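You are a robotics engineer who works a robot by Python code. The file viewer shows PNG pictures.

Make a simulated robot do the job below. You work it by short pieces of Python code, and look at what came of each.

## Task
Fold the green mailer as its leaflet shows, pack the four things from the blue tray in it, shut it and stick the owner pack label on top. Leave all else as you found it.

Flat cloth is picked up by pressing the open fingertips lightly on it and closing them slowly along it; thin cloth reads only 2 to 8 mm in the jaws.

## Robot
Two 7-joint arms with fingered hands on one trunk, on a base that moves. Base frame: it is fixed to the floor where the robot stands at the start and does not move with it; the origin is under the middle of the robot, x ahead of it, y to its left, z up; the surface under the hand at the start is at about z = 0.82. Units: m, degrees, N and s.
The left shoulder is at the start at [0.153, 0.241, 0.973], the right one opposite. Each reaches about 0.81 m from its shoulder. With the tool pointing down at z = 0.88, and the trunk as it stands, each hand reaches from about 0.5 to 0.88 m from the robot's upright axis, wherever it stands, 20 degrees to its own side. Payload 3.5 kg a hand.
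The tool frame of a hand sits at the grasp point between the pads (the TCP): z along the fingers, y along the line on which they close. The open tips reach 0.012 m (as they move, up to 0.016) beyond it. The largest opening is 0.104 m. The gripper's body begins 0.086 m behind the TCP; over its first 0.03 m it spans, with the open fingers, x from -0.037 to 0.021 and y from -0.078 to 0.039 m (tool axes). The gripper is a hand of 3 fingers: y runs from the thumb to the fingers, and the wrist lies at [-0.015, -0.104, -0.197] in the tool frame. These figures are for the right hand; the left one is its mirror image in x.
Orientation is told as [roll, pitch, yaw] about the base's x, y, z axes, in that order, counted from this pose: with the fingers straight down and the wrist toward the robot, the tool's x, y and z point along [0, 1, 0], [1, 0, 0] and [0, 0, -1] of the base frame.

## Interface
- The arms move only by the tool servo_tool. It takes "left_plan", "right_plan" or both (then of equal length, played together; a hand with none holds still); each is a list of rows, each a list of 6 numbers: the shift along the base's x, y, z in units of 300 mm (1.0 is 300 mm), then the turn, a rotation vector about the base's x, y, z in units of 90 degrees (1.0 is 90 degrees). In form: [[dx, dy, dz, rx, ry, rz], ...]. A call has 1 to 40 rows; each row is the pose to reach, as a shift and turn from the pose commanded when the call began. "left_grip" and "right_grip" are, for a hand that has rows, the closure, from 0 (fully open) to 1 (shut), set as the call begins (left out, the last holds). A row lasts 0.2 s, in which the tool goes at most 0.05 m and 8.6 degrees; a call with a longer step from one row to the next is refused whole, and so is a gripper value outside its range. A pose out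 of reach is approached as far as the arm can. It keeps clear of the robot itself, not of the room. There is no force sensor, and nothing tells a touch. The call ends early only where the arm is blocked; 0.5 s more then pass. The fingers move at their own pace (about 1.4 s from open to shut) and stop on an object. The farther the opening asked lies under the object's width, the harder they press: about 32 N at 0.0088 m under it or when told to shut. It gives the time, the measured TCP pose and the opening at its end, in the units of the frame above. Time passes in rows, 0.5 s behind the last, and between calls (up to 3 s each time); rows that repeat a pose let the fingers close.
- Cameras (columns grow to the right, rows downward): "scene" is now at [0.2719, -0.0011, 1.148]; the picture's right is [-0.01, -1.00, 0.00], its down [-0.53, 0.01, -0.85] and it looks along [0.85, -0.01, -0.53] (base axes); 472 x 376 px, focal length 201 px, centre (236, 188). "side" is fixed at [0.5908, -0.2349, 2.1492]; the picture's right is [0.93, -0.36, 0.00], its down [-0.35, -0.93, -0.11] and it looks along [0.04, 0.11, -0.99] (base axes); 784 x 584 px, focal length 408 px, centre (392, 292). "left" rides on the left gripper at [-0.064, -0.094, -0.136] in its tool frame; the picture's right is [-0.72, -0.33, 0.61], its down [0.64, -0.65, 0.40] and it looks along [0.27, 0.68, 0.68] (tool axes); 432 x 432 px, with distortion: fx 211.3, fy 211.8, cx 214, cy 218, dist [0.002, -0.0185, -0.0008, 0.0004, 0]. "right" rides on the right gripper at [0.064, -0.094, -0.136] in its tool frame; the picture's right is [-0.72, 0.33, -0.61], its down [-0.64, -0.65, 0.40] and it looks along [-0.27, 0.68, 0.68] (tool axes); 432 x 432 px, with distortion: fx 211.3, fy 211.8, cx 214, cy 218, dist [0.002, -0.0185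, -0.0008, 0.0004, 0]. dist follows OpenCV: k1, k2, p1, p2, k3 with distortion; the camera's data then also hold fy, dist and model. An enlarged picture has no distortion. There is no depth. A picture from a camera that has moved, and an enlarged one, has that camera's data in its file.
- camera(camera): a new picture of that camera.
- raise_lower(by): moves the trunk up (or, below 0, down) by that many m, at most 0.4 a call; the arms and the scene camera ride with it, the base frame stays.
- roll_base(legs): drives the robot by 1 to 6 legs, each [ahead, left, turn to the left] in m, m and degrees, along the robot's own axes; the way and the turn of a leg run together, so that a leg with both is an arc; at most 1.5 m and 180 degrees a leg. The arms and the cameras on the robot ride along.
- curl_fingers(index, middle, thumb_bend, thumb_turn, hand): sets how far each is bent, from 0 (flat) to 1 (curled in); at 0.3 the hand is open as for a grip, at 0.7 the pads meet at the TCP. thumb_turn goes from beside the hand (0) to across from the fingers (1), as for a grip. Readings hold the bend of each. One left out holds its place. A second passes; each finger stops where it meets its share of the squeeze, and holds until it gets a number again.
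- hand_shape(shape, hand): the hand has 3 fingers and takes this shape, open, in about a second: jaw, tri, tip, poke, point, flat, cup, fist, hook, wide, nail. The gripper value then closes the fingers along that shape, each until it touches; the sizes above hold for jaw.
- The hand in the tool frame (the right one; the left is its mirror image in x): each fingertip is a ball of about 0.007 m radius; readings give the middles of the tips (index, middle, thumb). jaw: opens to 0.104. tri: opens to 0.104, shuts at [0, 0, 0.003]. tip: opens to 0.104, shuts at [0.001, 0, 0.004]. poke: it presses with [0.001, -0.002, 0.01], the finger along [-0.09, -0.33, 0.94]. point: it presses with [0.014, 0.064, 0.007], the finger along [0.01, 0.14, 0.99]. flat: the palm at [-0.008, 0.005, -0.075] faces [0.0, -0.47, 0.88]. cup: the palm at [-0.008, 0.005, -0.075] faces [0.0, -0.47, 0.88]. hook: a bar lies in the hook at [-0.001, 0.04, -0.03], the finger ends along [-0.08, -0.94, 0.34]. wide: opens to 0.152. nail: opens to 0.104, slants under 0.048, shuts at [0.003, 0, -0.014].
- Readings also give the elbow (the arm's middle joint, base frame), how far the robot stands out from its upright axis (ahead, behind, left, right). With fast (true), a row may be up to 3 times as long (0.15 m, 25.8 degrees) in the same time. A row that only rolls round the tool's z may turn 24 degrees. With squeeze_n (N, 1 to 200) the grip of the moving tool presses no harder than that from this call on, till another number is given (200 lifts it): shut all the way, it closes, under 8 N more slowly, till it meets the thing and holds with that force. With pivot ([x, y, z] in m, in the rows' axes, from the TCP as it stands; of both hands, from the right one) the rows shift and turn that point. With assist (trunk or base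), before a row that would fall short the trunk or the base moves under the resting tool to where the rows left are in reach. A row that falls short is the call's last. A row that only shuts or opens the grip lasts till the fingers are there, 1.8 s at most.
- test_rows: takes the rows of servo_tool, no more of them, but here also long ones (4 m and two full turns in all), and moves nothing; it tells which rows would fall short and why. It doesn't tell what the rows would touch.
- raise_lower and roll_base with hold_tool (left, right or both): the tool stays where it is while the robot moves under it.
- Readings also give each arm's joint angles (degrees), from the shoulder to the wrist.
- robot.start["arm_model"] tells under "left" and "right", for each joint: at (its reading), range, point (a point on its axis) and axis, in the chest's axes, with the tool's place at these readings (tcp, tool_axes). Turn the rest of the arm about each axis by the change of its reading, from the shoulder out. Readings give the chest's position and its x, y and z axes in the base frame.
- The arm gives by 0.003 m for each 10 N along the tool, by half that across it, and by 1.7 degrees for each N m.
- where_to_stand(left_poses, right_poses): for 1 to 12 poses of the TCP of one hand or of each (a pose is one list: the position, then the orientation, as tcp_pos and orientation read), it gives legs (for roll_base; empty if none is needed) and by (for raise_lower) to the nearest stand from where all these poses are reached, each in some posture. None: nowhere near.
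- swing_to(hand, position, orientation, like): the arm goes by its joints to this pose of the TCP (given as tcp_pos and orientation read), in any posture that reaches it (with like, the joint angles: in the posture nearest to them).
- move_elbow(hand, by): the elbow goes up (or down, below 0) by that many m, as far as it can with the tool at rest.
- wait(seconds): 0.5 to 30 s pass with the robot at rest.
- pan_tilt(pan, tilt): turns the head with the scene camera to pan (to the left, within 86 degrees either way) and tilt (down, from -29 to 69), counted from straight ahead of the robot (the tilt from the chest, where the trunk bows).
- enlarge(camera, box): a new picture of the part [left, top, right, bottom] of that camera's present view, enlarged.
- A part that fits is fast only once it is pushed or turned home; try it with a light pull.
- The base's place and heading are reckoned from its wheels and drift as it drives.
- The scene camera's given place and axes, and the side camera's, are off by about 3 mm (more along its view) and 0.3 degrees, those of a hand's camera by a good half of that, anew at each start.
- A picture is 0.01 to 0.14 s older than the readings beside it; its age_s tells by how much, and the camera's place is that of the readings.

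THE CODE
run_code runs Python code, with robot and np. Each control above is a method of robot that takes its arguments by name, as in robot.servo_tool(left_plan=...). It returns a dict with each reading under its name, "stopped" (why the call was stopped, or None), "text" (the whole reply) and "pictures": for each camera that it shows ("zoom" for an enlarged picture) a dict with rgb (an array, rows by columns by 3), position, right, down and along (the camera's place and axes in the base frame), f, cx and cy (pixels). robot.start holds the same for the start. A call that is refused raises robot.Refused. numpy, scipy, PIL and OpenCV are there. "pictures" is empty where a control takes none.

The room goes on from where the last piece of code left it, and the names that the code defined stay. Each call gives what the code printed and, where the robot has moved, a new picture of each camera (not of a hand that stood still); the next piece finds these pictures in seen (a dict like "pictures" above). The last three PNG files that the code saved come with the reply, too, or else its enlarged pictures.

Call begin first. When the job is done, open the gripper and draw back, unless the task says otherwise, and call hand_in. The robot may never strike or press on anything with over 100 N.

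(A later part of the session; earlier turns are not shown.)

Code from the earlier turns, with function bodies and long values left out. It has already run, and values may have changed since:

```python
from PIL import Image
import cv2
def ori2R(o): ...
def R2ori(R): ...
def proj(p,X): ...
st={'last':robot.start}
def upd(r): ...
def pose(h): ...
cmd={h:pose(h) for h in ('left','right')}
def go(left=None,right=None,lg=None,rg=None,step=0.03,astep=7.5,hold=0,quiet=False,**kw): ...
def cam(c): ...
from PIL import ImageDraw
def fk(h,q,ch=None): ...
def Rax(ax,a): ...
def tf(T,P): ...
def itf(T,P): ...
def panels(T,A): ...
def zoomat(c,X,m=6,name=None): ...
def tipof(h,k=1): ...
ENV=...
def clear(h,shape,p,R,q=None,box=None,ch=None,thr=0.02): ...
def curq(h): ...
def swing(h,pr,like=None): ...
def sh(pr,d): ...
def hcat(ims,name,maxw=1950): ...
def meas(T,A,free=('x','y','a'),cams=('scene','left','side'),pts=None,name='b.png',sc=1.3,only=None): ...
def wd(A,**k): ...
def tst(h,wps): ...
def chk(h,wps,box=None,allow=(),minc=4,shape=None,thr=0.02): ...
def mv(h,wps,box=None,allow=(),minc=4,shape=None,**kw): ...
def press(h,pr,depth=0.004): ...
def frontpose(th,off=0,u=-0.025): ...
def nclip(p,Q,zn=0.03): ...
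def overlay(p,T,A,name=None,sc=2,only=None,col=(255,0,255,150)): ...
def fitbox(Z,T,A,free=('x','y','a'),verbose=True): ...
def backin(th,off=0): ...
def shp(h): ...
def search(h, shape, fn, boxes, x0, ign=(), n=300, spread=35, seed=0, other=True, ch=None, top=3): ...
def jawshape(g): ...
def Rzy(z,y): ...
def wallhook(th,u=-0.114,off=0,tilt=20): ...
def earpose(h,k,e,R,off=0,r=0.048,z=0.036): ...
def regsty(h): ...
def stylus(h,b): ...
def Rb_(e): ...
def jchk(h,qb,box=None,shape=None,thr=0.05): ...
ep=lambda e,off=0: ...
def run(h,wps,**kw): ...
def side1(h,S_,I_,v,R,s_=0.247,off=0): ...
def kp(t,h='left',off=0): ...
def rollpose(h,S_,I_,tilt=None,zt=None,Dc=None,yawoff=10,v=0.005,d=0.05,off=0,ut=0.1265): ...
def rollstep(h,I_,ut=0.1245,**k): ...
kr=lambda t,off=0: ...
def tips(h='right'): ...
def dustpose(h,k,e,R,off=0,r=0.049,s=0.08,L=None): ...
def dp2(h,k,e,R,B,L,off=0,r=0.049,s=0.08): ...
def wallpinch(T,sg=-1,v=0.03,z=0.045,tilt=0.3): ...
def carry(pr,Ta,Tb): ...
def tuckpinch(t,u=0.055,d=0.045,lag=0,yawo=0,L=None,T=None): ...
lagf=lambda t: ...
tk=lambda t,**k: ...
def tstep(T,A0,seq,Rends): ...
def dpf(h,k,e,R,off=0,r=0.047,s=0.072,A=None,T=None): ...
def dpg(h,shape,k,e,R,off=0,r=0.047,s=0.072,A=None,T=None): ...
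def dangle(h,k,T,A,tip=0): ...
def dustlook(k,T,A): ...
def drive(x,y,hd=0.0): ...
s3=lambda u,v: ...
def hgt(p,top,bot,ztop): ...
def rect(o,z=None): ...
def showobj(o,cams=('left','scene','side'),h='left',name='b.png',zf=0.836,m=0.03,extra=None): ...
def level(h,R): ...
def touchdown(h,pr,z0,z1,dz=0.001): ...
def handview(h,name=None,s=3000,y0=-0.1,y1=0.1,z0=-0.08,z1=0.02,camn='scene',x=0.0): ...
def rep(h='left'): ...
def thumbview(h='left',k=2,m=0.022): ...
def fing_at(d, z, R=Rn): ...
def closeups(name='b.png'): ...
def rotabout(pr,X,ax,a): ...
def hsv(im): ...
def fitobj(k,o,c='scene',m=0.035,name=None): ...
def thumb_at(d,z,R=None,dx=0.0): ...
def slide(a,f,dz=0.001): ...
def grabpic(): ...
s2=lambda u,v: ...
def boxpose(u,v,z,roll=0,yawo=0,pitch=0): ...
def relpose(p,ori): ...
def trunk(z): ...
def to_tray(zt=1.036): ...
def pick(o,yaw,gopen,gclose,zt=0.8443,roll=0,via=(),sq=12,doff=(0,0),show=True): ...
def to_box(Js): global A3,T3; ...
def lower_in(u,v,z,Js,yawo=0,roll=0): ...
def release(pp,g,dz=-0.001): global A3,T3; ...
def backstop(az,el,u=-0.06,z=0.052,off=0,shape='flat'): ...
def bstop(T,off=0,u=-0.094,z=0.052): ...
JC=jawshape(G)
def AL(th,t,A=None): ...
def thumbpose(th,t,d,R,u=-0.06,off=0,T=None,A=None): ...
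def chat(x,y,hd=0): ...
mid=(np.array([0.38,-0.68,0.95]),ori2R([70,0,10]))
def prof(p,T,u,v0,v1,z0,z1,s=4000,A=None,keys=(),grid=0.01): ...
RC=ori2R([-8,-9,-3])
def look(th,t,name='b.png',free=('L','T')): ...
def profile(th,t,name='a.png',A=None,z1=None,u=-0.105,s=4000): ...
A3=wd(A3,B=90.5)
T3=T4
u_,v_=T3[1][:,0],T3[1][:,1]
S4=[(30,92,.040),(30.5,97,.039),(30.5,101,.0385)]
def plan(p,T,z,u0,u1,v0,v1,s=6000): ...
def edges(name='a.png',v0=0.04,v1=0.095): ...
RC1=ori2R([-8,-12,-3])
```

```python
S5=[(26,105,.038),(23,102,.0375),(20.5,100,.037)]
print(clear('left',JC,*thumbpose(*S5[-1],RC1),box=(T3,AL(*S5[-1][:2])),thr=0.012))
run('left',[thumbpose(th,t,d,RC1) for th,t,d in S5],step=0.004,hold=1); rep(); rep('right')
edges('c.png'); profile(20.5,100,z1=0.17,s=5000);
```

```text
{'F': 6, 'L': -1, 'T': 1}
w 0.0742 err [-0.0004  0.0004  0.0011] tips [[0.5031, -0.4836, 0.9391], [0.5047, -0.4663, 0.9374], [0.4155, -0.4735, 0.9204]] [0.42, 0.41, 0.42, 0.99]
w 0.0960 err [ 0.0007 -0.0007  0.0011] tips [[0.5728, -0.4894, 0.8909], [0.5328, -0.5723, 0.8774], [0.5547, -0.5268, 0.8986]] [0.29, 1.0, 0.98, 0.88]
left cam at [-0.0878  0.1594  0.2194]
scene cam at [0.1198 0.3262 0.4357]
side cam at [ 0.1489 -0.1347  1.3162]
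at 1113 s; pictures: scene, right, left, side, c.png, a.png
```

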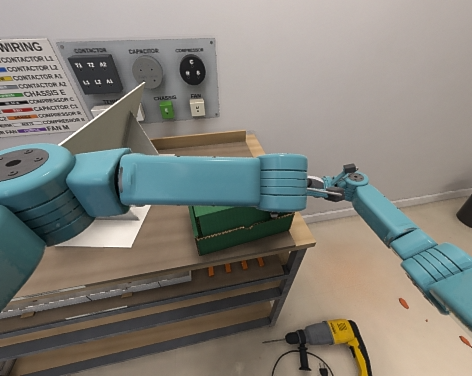

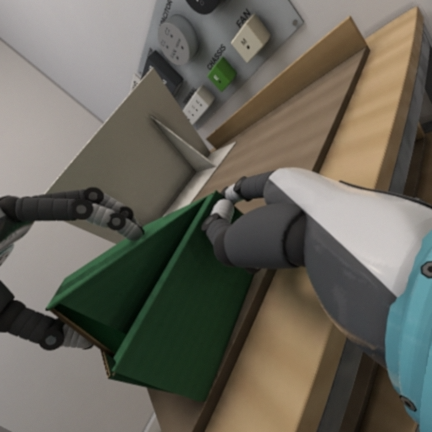

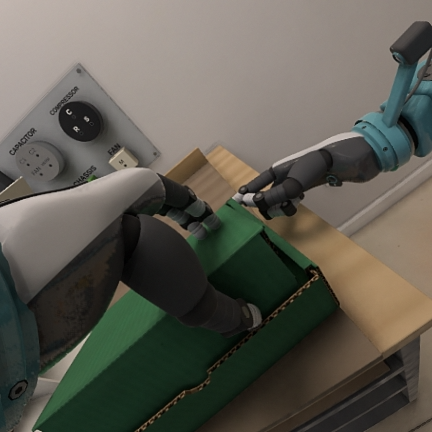

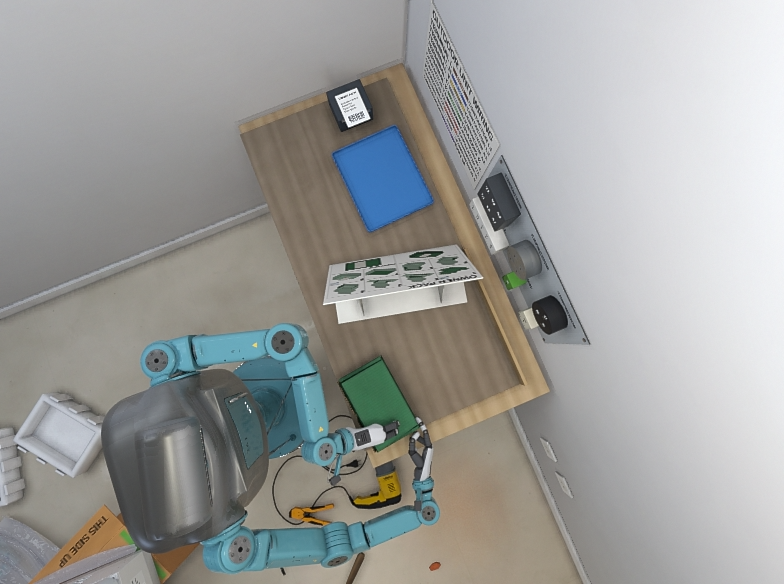

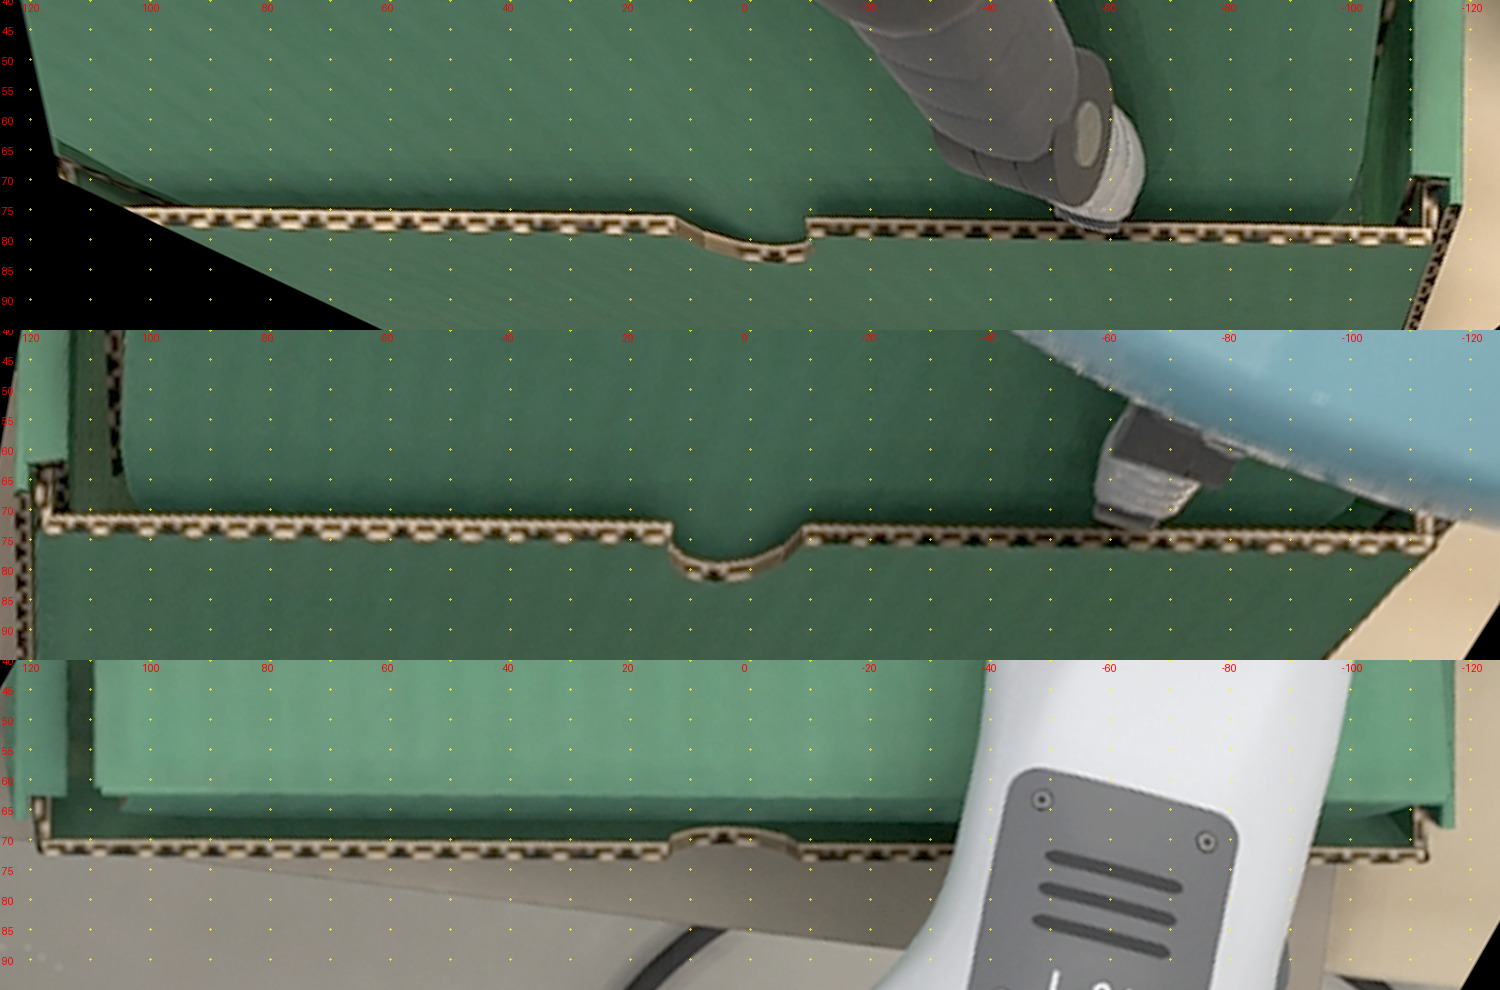

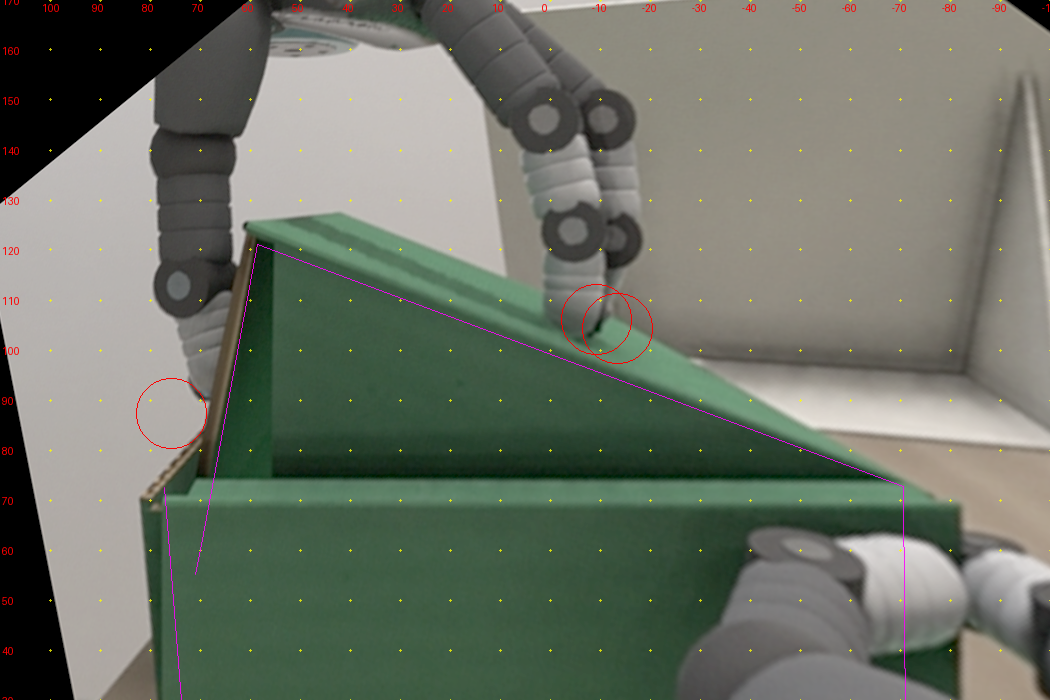

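```python
MT=np.array(st['last']['left_fingertips'][1])
def lidpose(th,r,R,u,off=0):
    Tk=panels(T3,AL(th,90))['L'][0]; X=tf(Tk,[u,-0.144-r,-(0.0085+off)]); return (X-R@MT,R)
c=itf(panels(T3,AL(21,90))['L'][0],tipof('left',1)); print(c); uL=c[0]; r0=-0.144-c[1]
print(lidpose(21,r0,RC1,uL)[0],cmd['left'][0])
Rr=lambda a:Rax(u_,a)@RC1
W=[lidpose(20.5,r0-0.0006,Rr(5),uL),lidpose(19.5,r0-0.0015,Rr(12),uL),lidpose(15,r0-0.003,Rr(18),uL),lidpose(10,r0-0.0045,Rr(22),uL)]
for w,th in zip(W,(20.5,19.5,15,10)): print(R2ori(w[1]).round(0),clear('left',JC,*w,box=(T3,AL(th,95)),thr=0.015))
run('left',W,step=0.004,astep=2.5,hold=1); rep(); rep('right')
profile(10,92,z1=0.15,s=5000);
```

```text
[-0.0662 -0.2087 -0.0091]
[ 0.4595 -0.475   0.932 ] [ 0.4602 -0.4755  0.9315]
[-9. -7. -3.] {'F': 14, 'L': -1, 'T': 1}
[-10.  -0.  -3.] {'L': -1, 'T': 3}
[-12.   6.  -3.] {'L': -1, 'T': 4}
[-13.  10.  -3.] {'L': -1, 'T': 8}
left err [0.0015 0.0008 0.0021] 0.5
w 0.0759 err [0.0015 0.0008 0.0021] tips [[0.5049, -0.4829, 0.9301], [0.5056, -0.4658, 0.9269], [0.4171, -0.4718, 0.9436]] [0.42, 0.41, 0.4, 0.99]
w 0.0960 err [ 0.0005 -0.0006  0.0008] tips [[0.5724, -0.4892, 0.8905], [0.5326, -0.5722, 0.8771], [0.5545, -0.5267, 0.8983]] [0.29, 1.0, 0.98, 0.88]
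at 1115 s; pictures: scene, left, side, a.png
```

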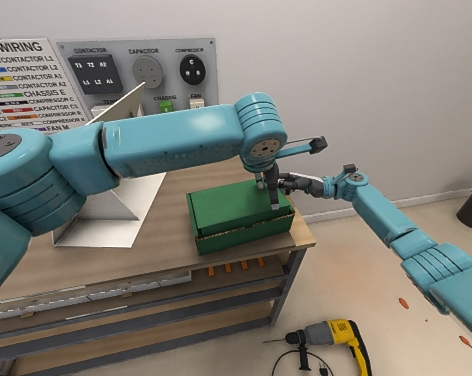

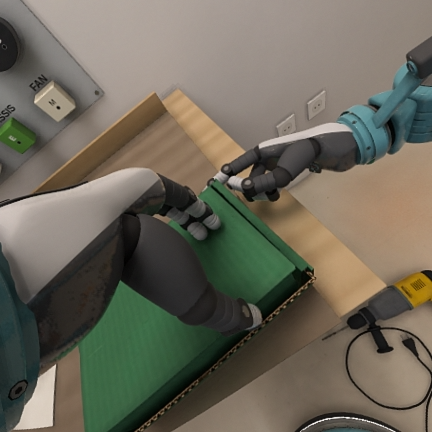

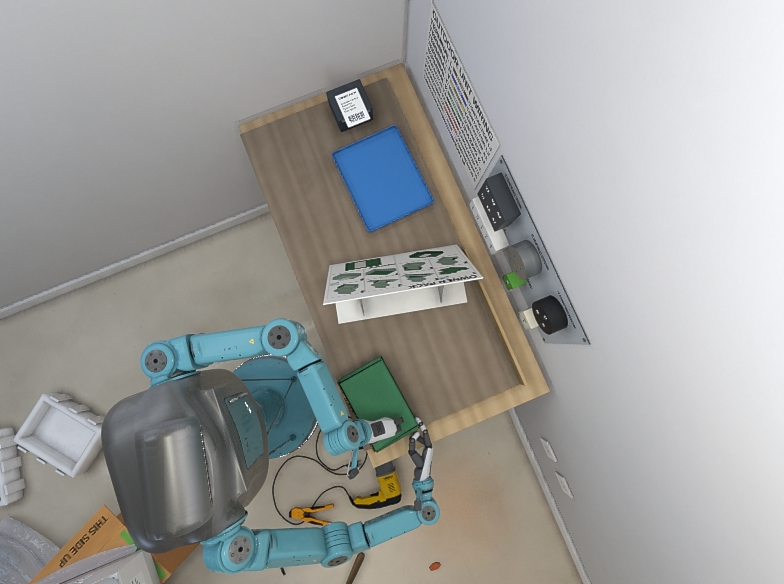

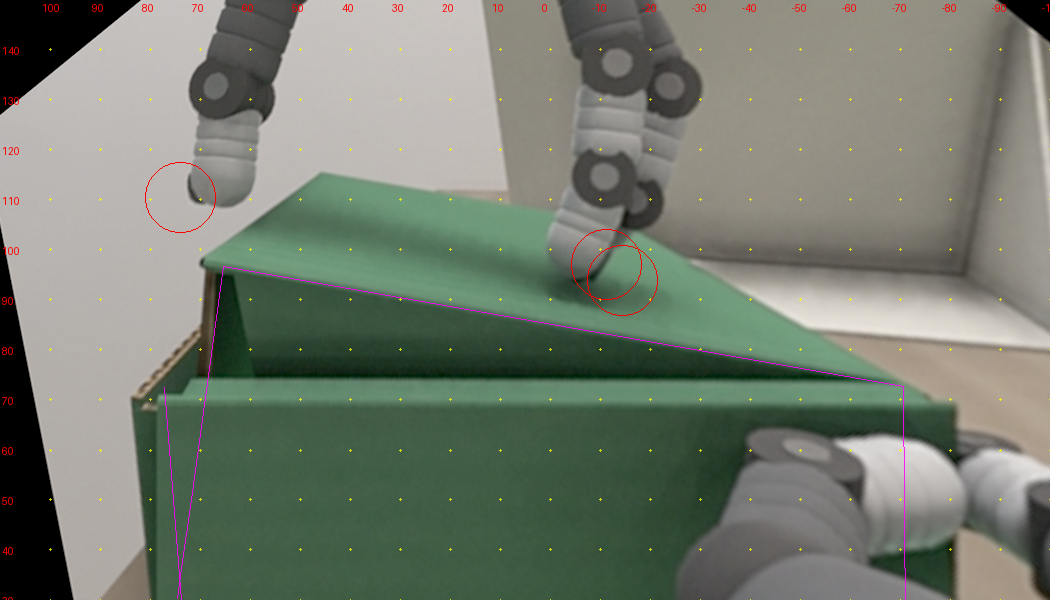

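```python
W=[lidpose(5,r0-0.005,Rr(22),uL),lidpose(0,r0-0.0055,Rr(22),uL)]
run('left',W,step=0.003,hold=2); rep(); rep('right')
profile(0,90,z1=0.13,s=5000); edges('c.png');
```

```text
w 0.0766 err [0.0018 0.     0.0011] tips [[0.5038, -0.4837, 0.9188], [0.5038, -0.4669, 0.9148], [0.416, -0.4729, 0.9323]] [0.42, 0.41, 0.4, 0.99]
w 0.0960 err [ 0.001  -0.0007  0.0007] tips [[0.5729, -0.4893, 0.8904], [0.5331, -0.5723, 0.877], [0.555, -0.5268, 0.8982]] [0.29, 1.0, 0.98, 0.88]
left cam at [-0.0868  0.1053  0.2532]
scene cam at [0.1201 0.326  0.4358]
side cam at [ 0.1489 -0.1347  1.3162]
at 1117 s; pictures: scene, left, side, a.png, c.png
```

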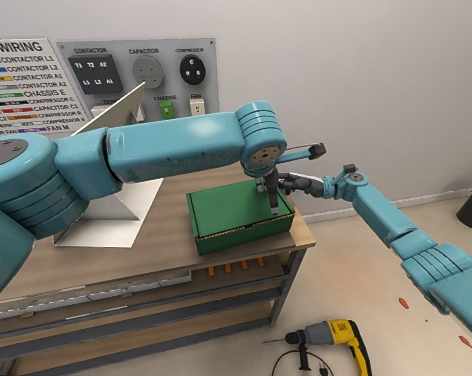

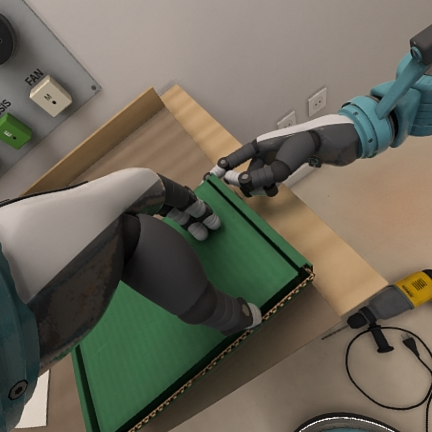

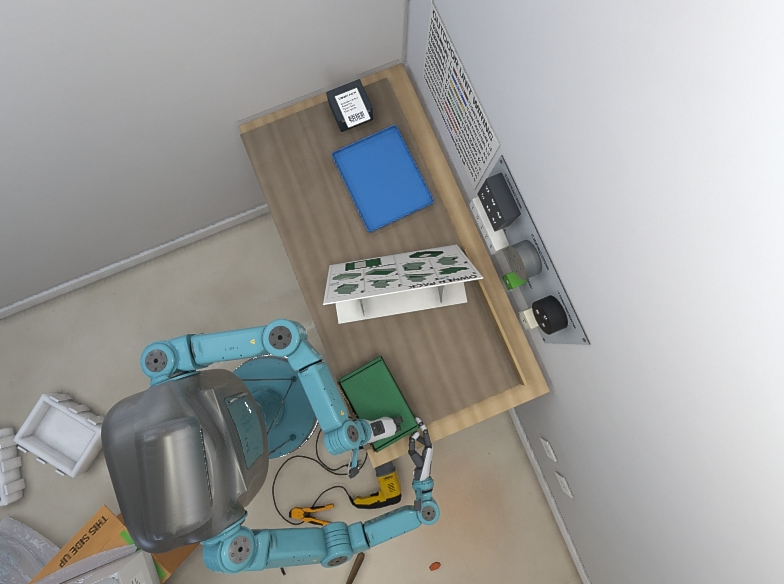

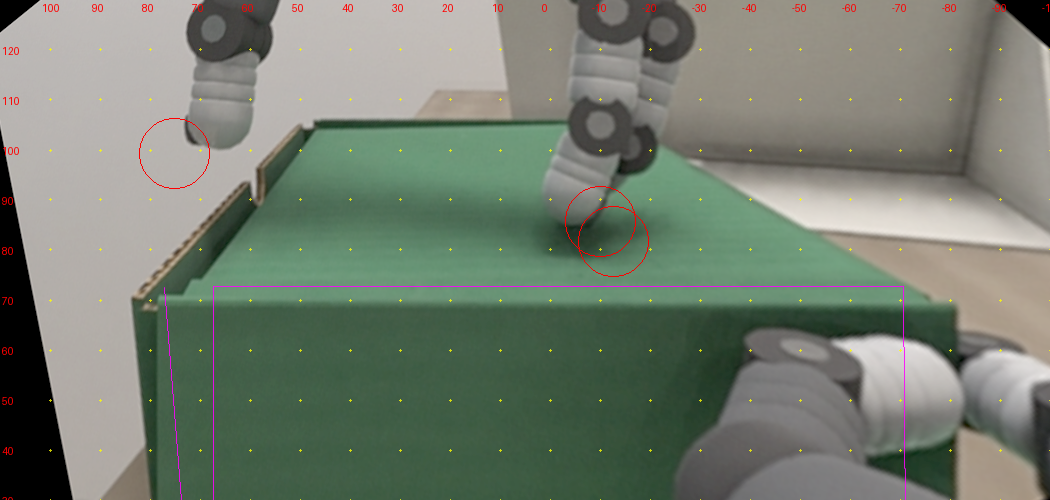

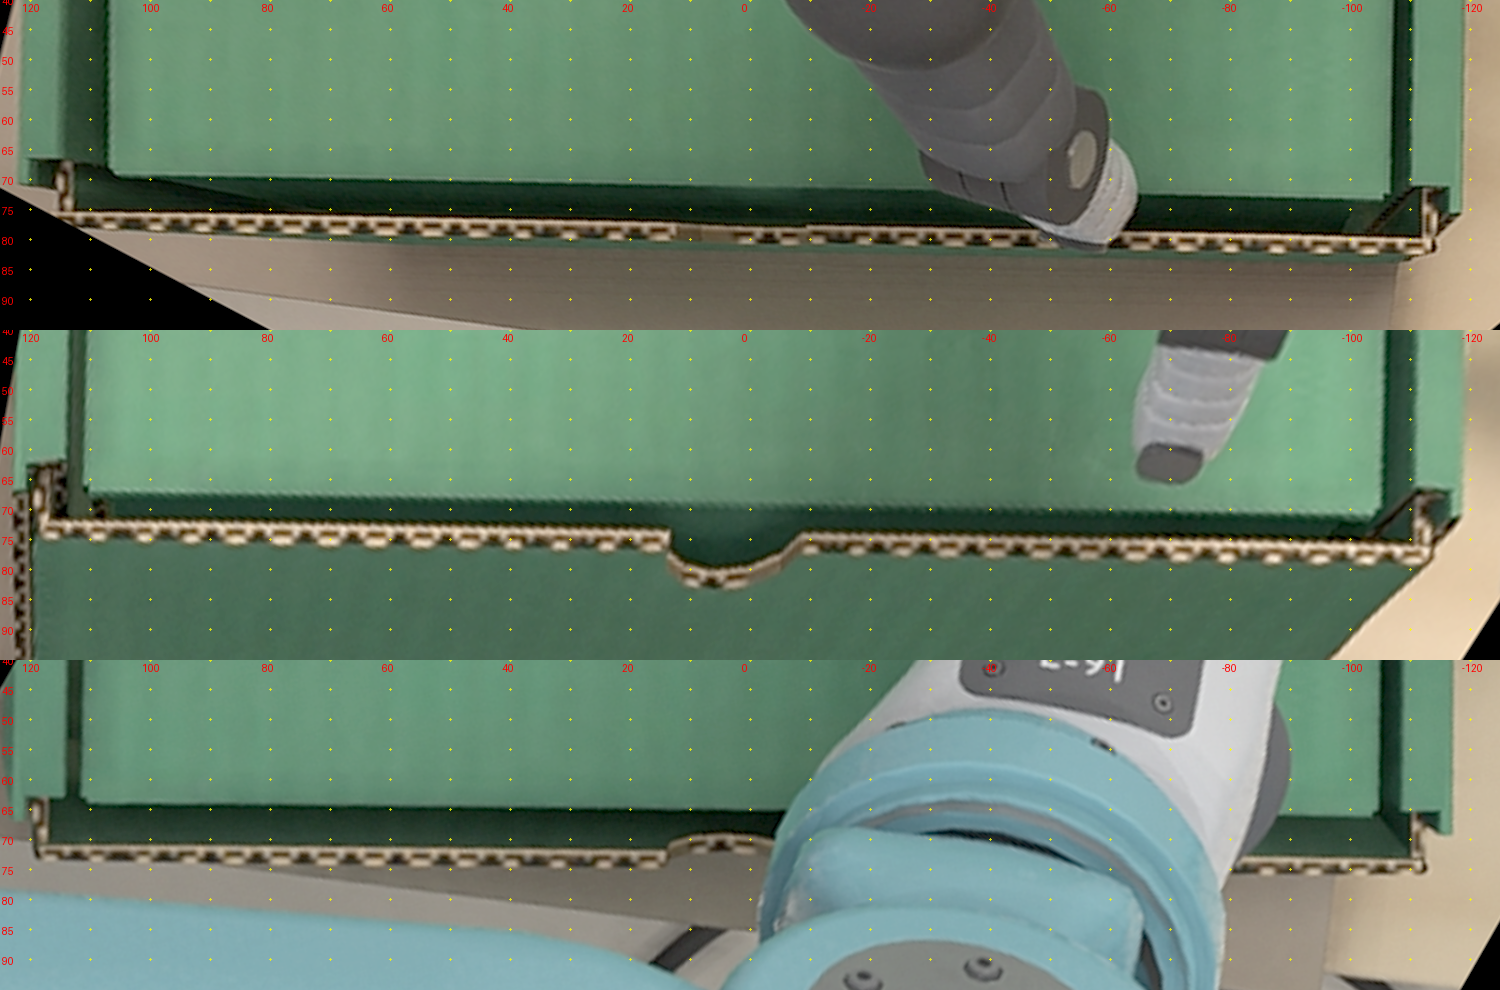

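```python
p0=cmd['left']
go(left=[sh(p0,[0,0,0.006])],step=0.002,quiet=True)
go(left=[sh(p0,[0,0,0.03])],step=0.008,hold=1,quiet=True); rep()
a=profile(0,90,z1=0.13,s=5000)
upd(robot.wait(seconds=8))
b=profile(0,90,z1=0.13,s=5000)
Image.fromarray(np.concatenate([np.asarray(a),np.asarray(b)],0)).save('a.png')
```

```text
w 0.0766 err [-0.0005  0.0021  0.0012] tips [[0.5014, -0.4818, 0.9485], [0.5014, -0.4649, 0.9445], [0.4137, -0.4707, 0.9628]] [0.42, 0.41, 0.4, 0.99]
at 1127 s; pictures: scene, left, side, a.png
```

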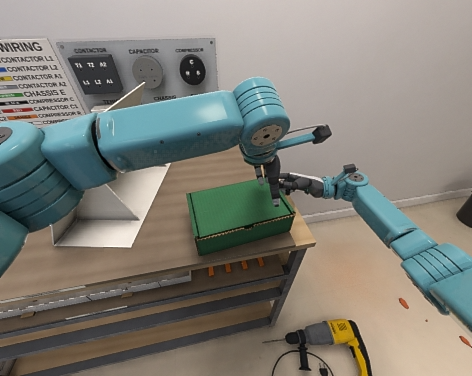

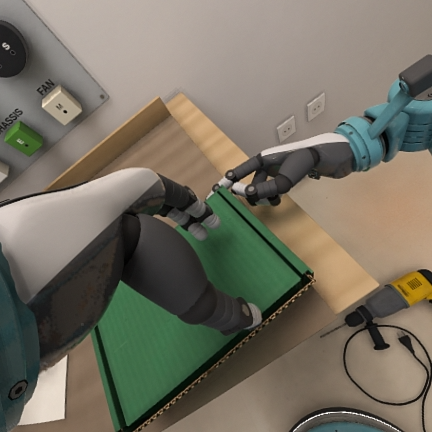

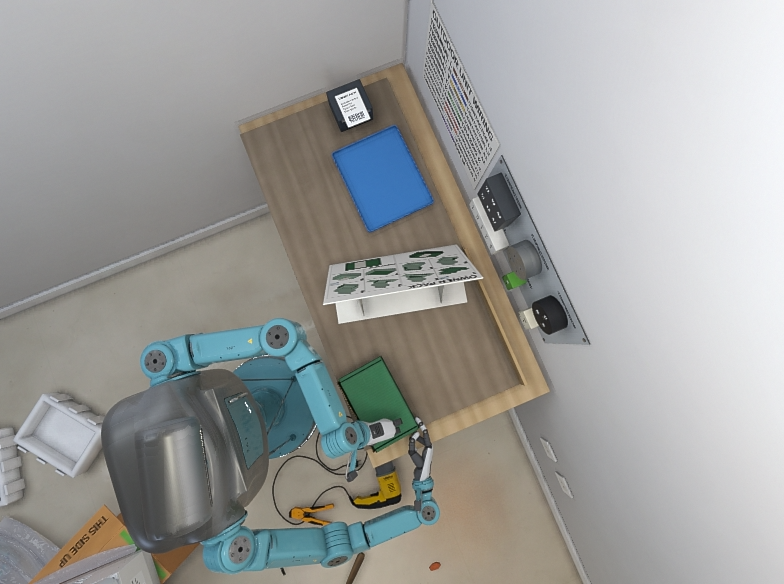

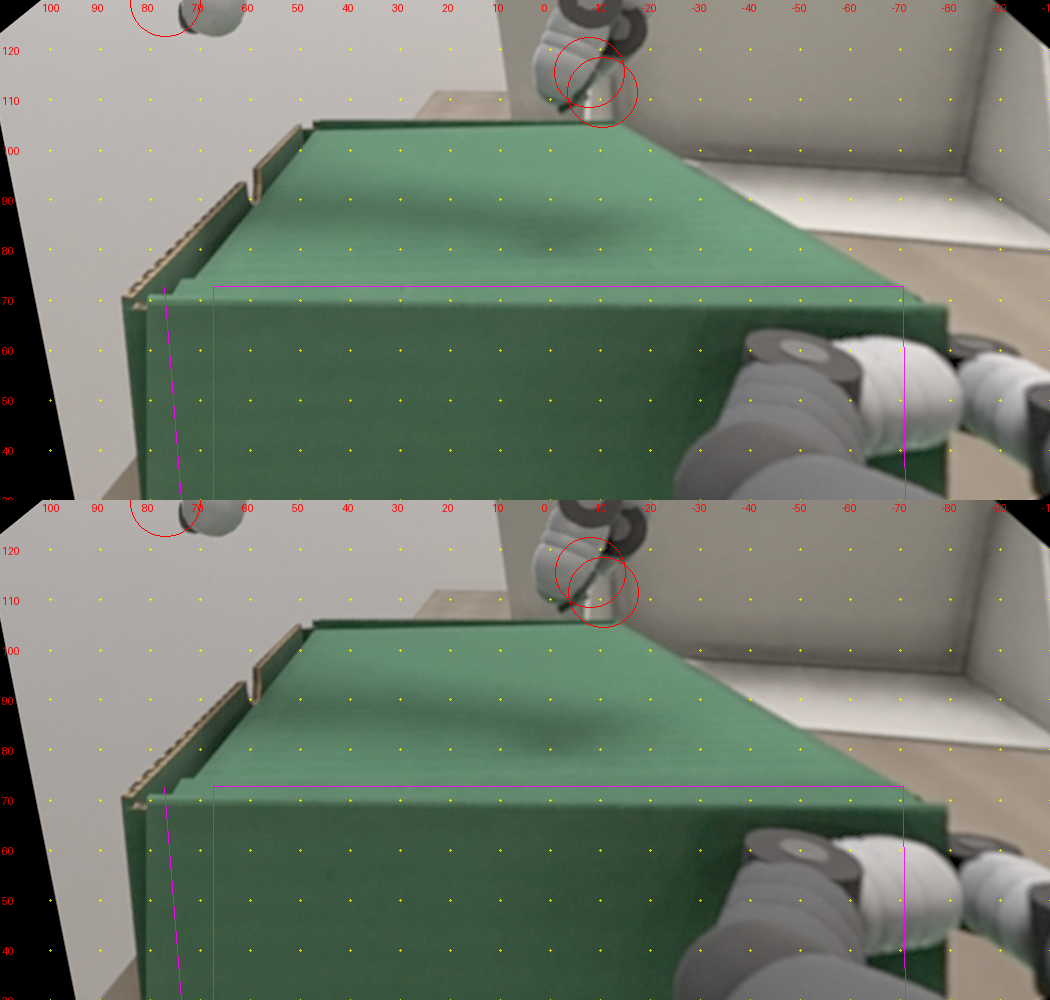

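```python
A3=wd(A3,B=90.5,L=90,T=86,F=85)
mv('right',[sh(cmd['right'],-v_*0.008-u_*0.003),sh(cmd['right'],-v_*0.012-u_*0.06+[0,0,0.01]),mid],box=(T3,A3),shape='point',allow=('B','EBm','Sm','Im','Rm','L','Dm'),step=0.02)
mv('left',[sh(cmd['left'],[0,0.01,0.04]),(np.array([0.42,-0.30,1.03]),ori2R([0,0,0]))],box=(T3,A3),shape=JC,minc=15)
box8=[[u,v,z] for u in (-0.12,0.12) for v in (-0.085,0.085) for z in (0,0.08)]
T3,A3=meas(T3,A3,free=('x','y','a'),cams=('scene','left','right','side'),pts=box8,sc=1.02,only=('L','F','S')); u_,v_=T3[1][:,0],T3[1][:,1]
qpark=np.array([-20,32,0,75,60,-35,0.]); pk=fk('right',qpark)[:2]; print(pk[0])
jchk('right',qpark,box=(T3,A3),shape='point',thr=0.15)
```

```text
right clear {'B': 5, 'L': 13, 'EBm': 6, 'Sm': 4, 'Rm': 11, 'Im': 9, 'Dm': 13} arms 61 reach True
left clear {} arms 179 reach True
fit {'x': 0.482, 'y': -0.4041, 'a': 97.4} cost 0.0569
scaled 0.9948979591836735
[ 0.1329 -0.7081  0.4474]
joint path {'F': 141, 'L': 150, 'EFm': 142, 'Sm': 138, 'Rm': 139, 'Im': 145, 'table': 105} 262
at 1133 s; pictures: scene, right, left, side, b.png
```

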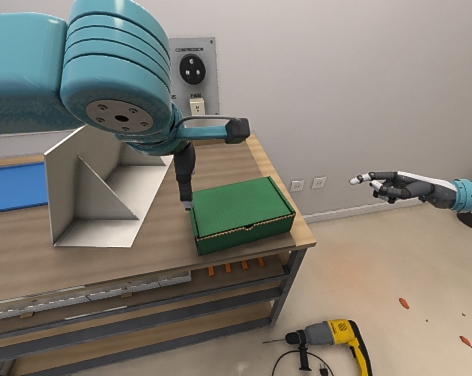

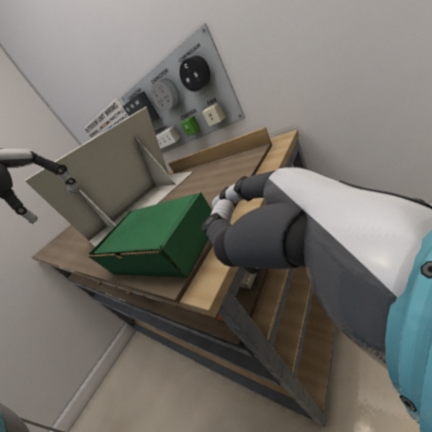

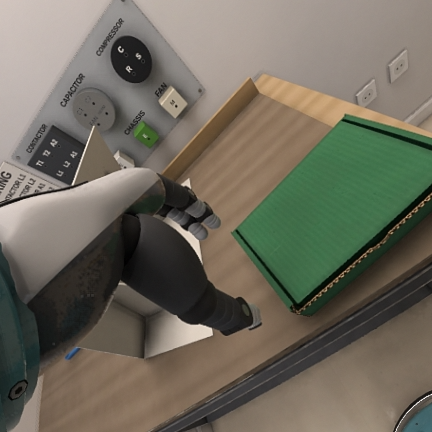

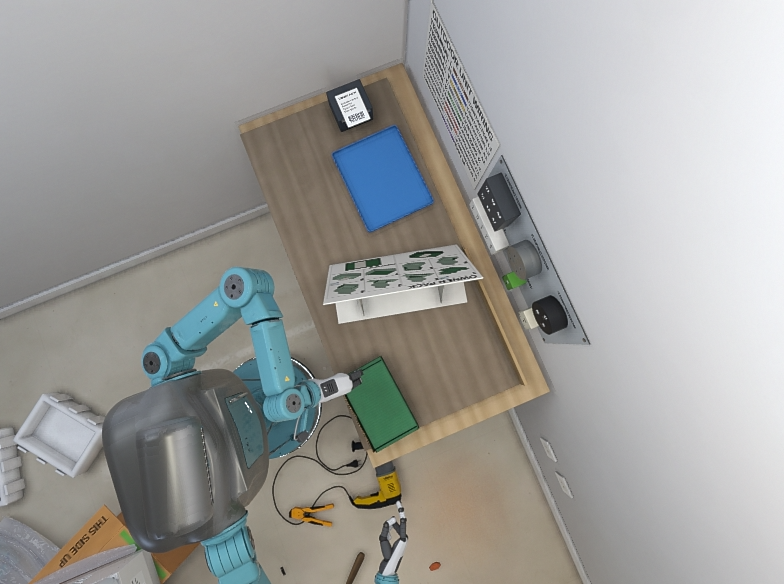

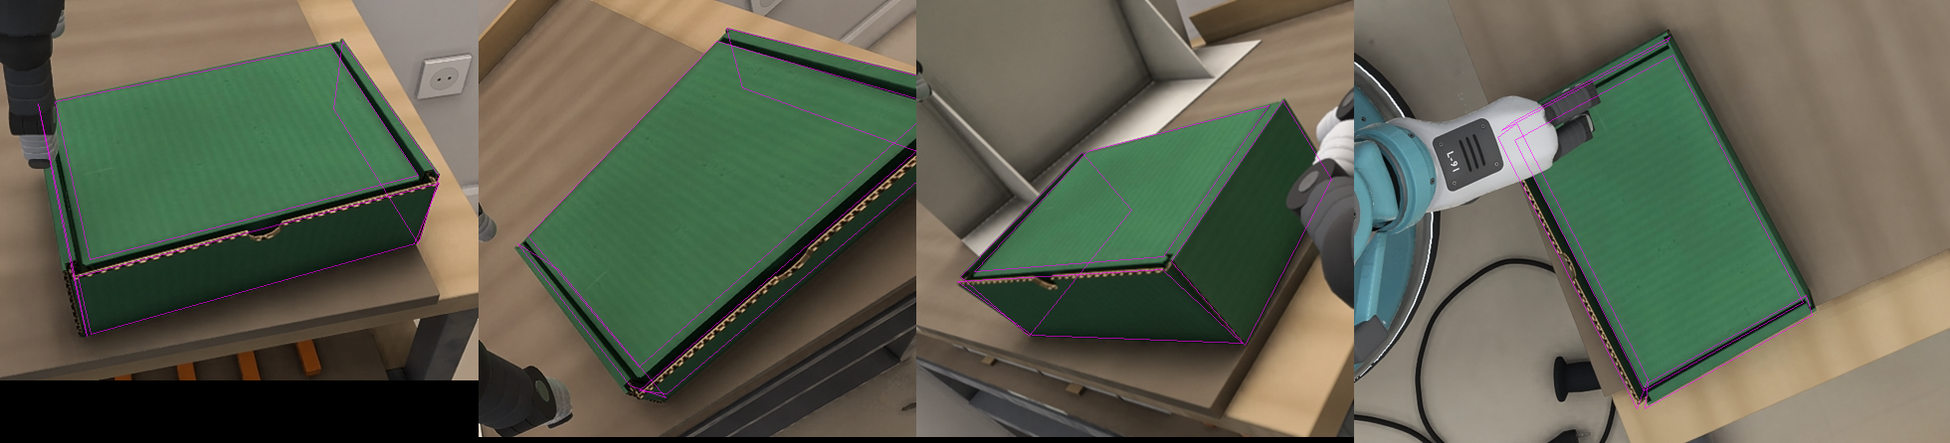

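```python
swing('right',pk,like=qpark); print(curq('right'))
to_tray(1.107)
upd(robot.pan_tilt(pan=-10,tilt=35))
TL=ENV['leaflet'][0]
p=zoomat('side',tf(TL,np.array([[a,b,0] for a in (0,0.42) for b in (0,0.295)])),m=0)
p2=zoomat('scene',tf(TL,np.array([[a,b,0] for a in (0,0.15) for b in (0,0.295)])),m=0)
hcat([Image.fromarray(np.asarray(v['rgb']).astype(np.uint8)) for v in (p,p2)],'a.png')
```

```text
t=1135.0 stopped=None
 left [ 0.42   -0.2994  1.0309] [0.3 0.  0.1] w=0.0765 q=[123.3  19.6 -85.8 115.   75.4 -95.5  94.2]
 right [ 0.133  -0.7092  0.4461] [ 16.7  27.7 -18.5] w=0.0960 q=[-19.9  32.   -0.3  74.5  60.4 -34.5  -0.3]
[-19.9  32.   -0.3  74.5  60.4 -34.5  -0.3]
left clear {} arms 312 reach True
base [0.0839, 0.0338, -0.2] stands out [0.622, 0.24, 0.456, 0.505]
t=1145.5 stopped=None
 left [0.6372 0.1741 1.0269] [-0.1 -0.5 -0.2] w=0.0765 q=[  86.6   27.5  -45.4  111.3   48.3 -113.6   55.8]
 right [ 0.2702 -0.3534  0.4417] [ 16.7  27.7 -18.6] w=0.0960 q=[-18.7  34.5  -4.9  72.7  63.2 -31.3   0.7]
[0.622, 0.24, 0.434, 0.507] [0.4559, 0.3946, 1.0492]
at 1147 s; pictures: scene, right, left, side, a.png
```

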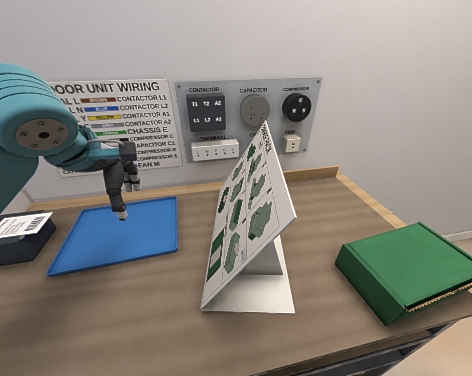

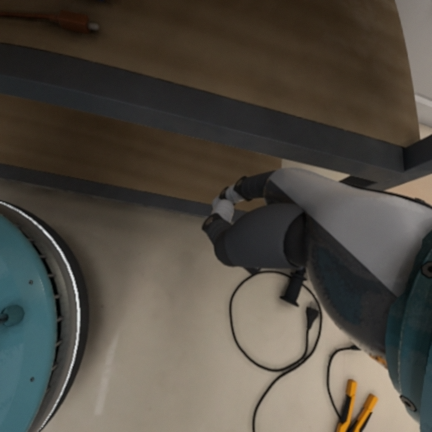

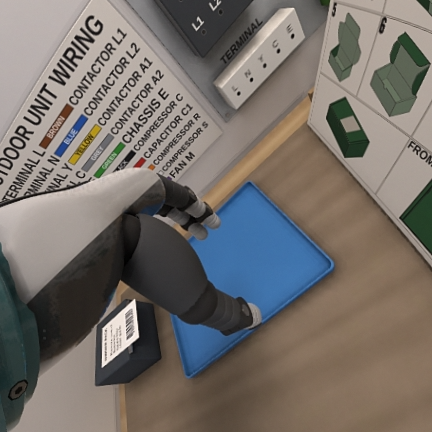

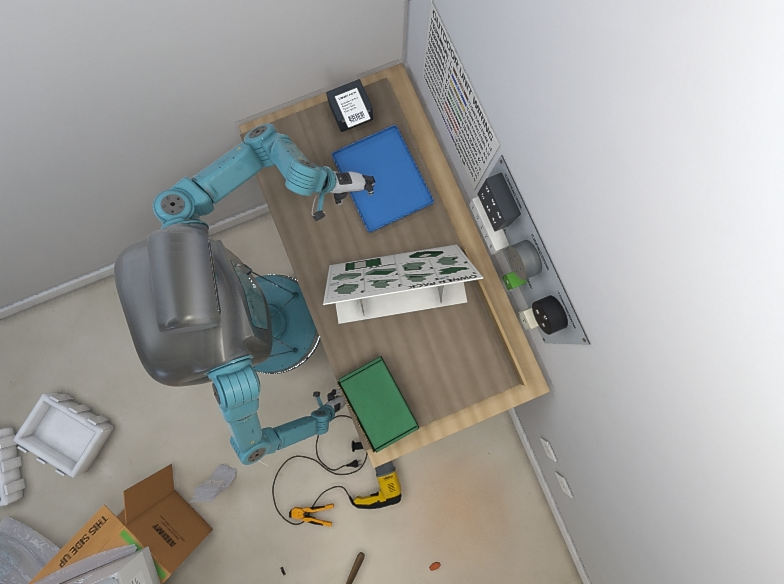

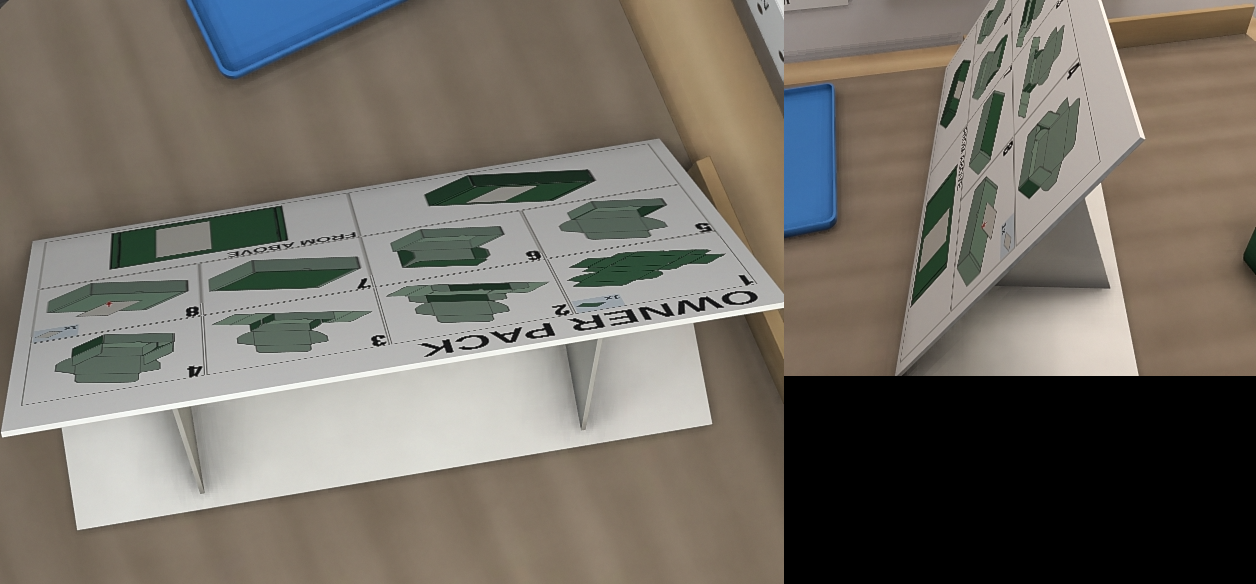

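```python
pv=(np.array([0.66,0.17,0.99]),ori2R([0,0,-55]))
mv('left',[pv],shape=JC,minc=30,hold=2); rep()
def lrect(p,a0,a1,b0,b1,s):
    As=np.arange(a1,a0,-1/s); Bs=np.arange(b1,b0,-1/s); Aa,Bb=np.meshgrid(As,Bs)
    P=tf(TL,np.stack([Aa.ravel(),Bb.ravel(),np.zeros(Aa.size)],1)); m=proj(p,P).reshape(Aa.shape+(2,)).astype(np.float32)
    im=cv2.remap(np.asarray(p['rgb']).astype(np.uint8),m[...,0],m[...,1],cv2.INTER_CUBIC); return Image.fromarray((255*(im/255.)**0.65).astype(np.uint8))
z=zoomat('left',tf(TL,np.array([[a,b,0] for a in (0.03,0.16) for b in (0.0,0.085)])),m=0); a=lrect(z,0.03,0.16,0.0,0.085,7000)
z=zoomat('left',tf(TL,np.array([[a,b,0] for a in (0.0,0.115) for b in (0.08,0.165)])),m=0); b=lrect(z,0.0,0.115,0.08,0.165,7000)
hcat([a,b],'a.png')
z=zoomat('left',tf(TL,np.array([[a,b,0] for a in (0.24,0.38) for b in (0.0,0.085)])),m=0); lrect(z,0.24,0.38,0.0,0.085,7000).save('b.png')
```

```text
left clear {} arms 365 reach True
w 0.0765 err [ 0.0004  0.0004 -0.0018] tips [[0.6809, 0.1309, 0.9844], [0.695, 0.1411, 0.9841], [0.6347, 0.2076, 0.9855]] [0.41, 0.41, 0.4, 0.99]
at 1149 s; pictures: scene, left, side, a.png, b.png
```

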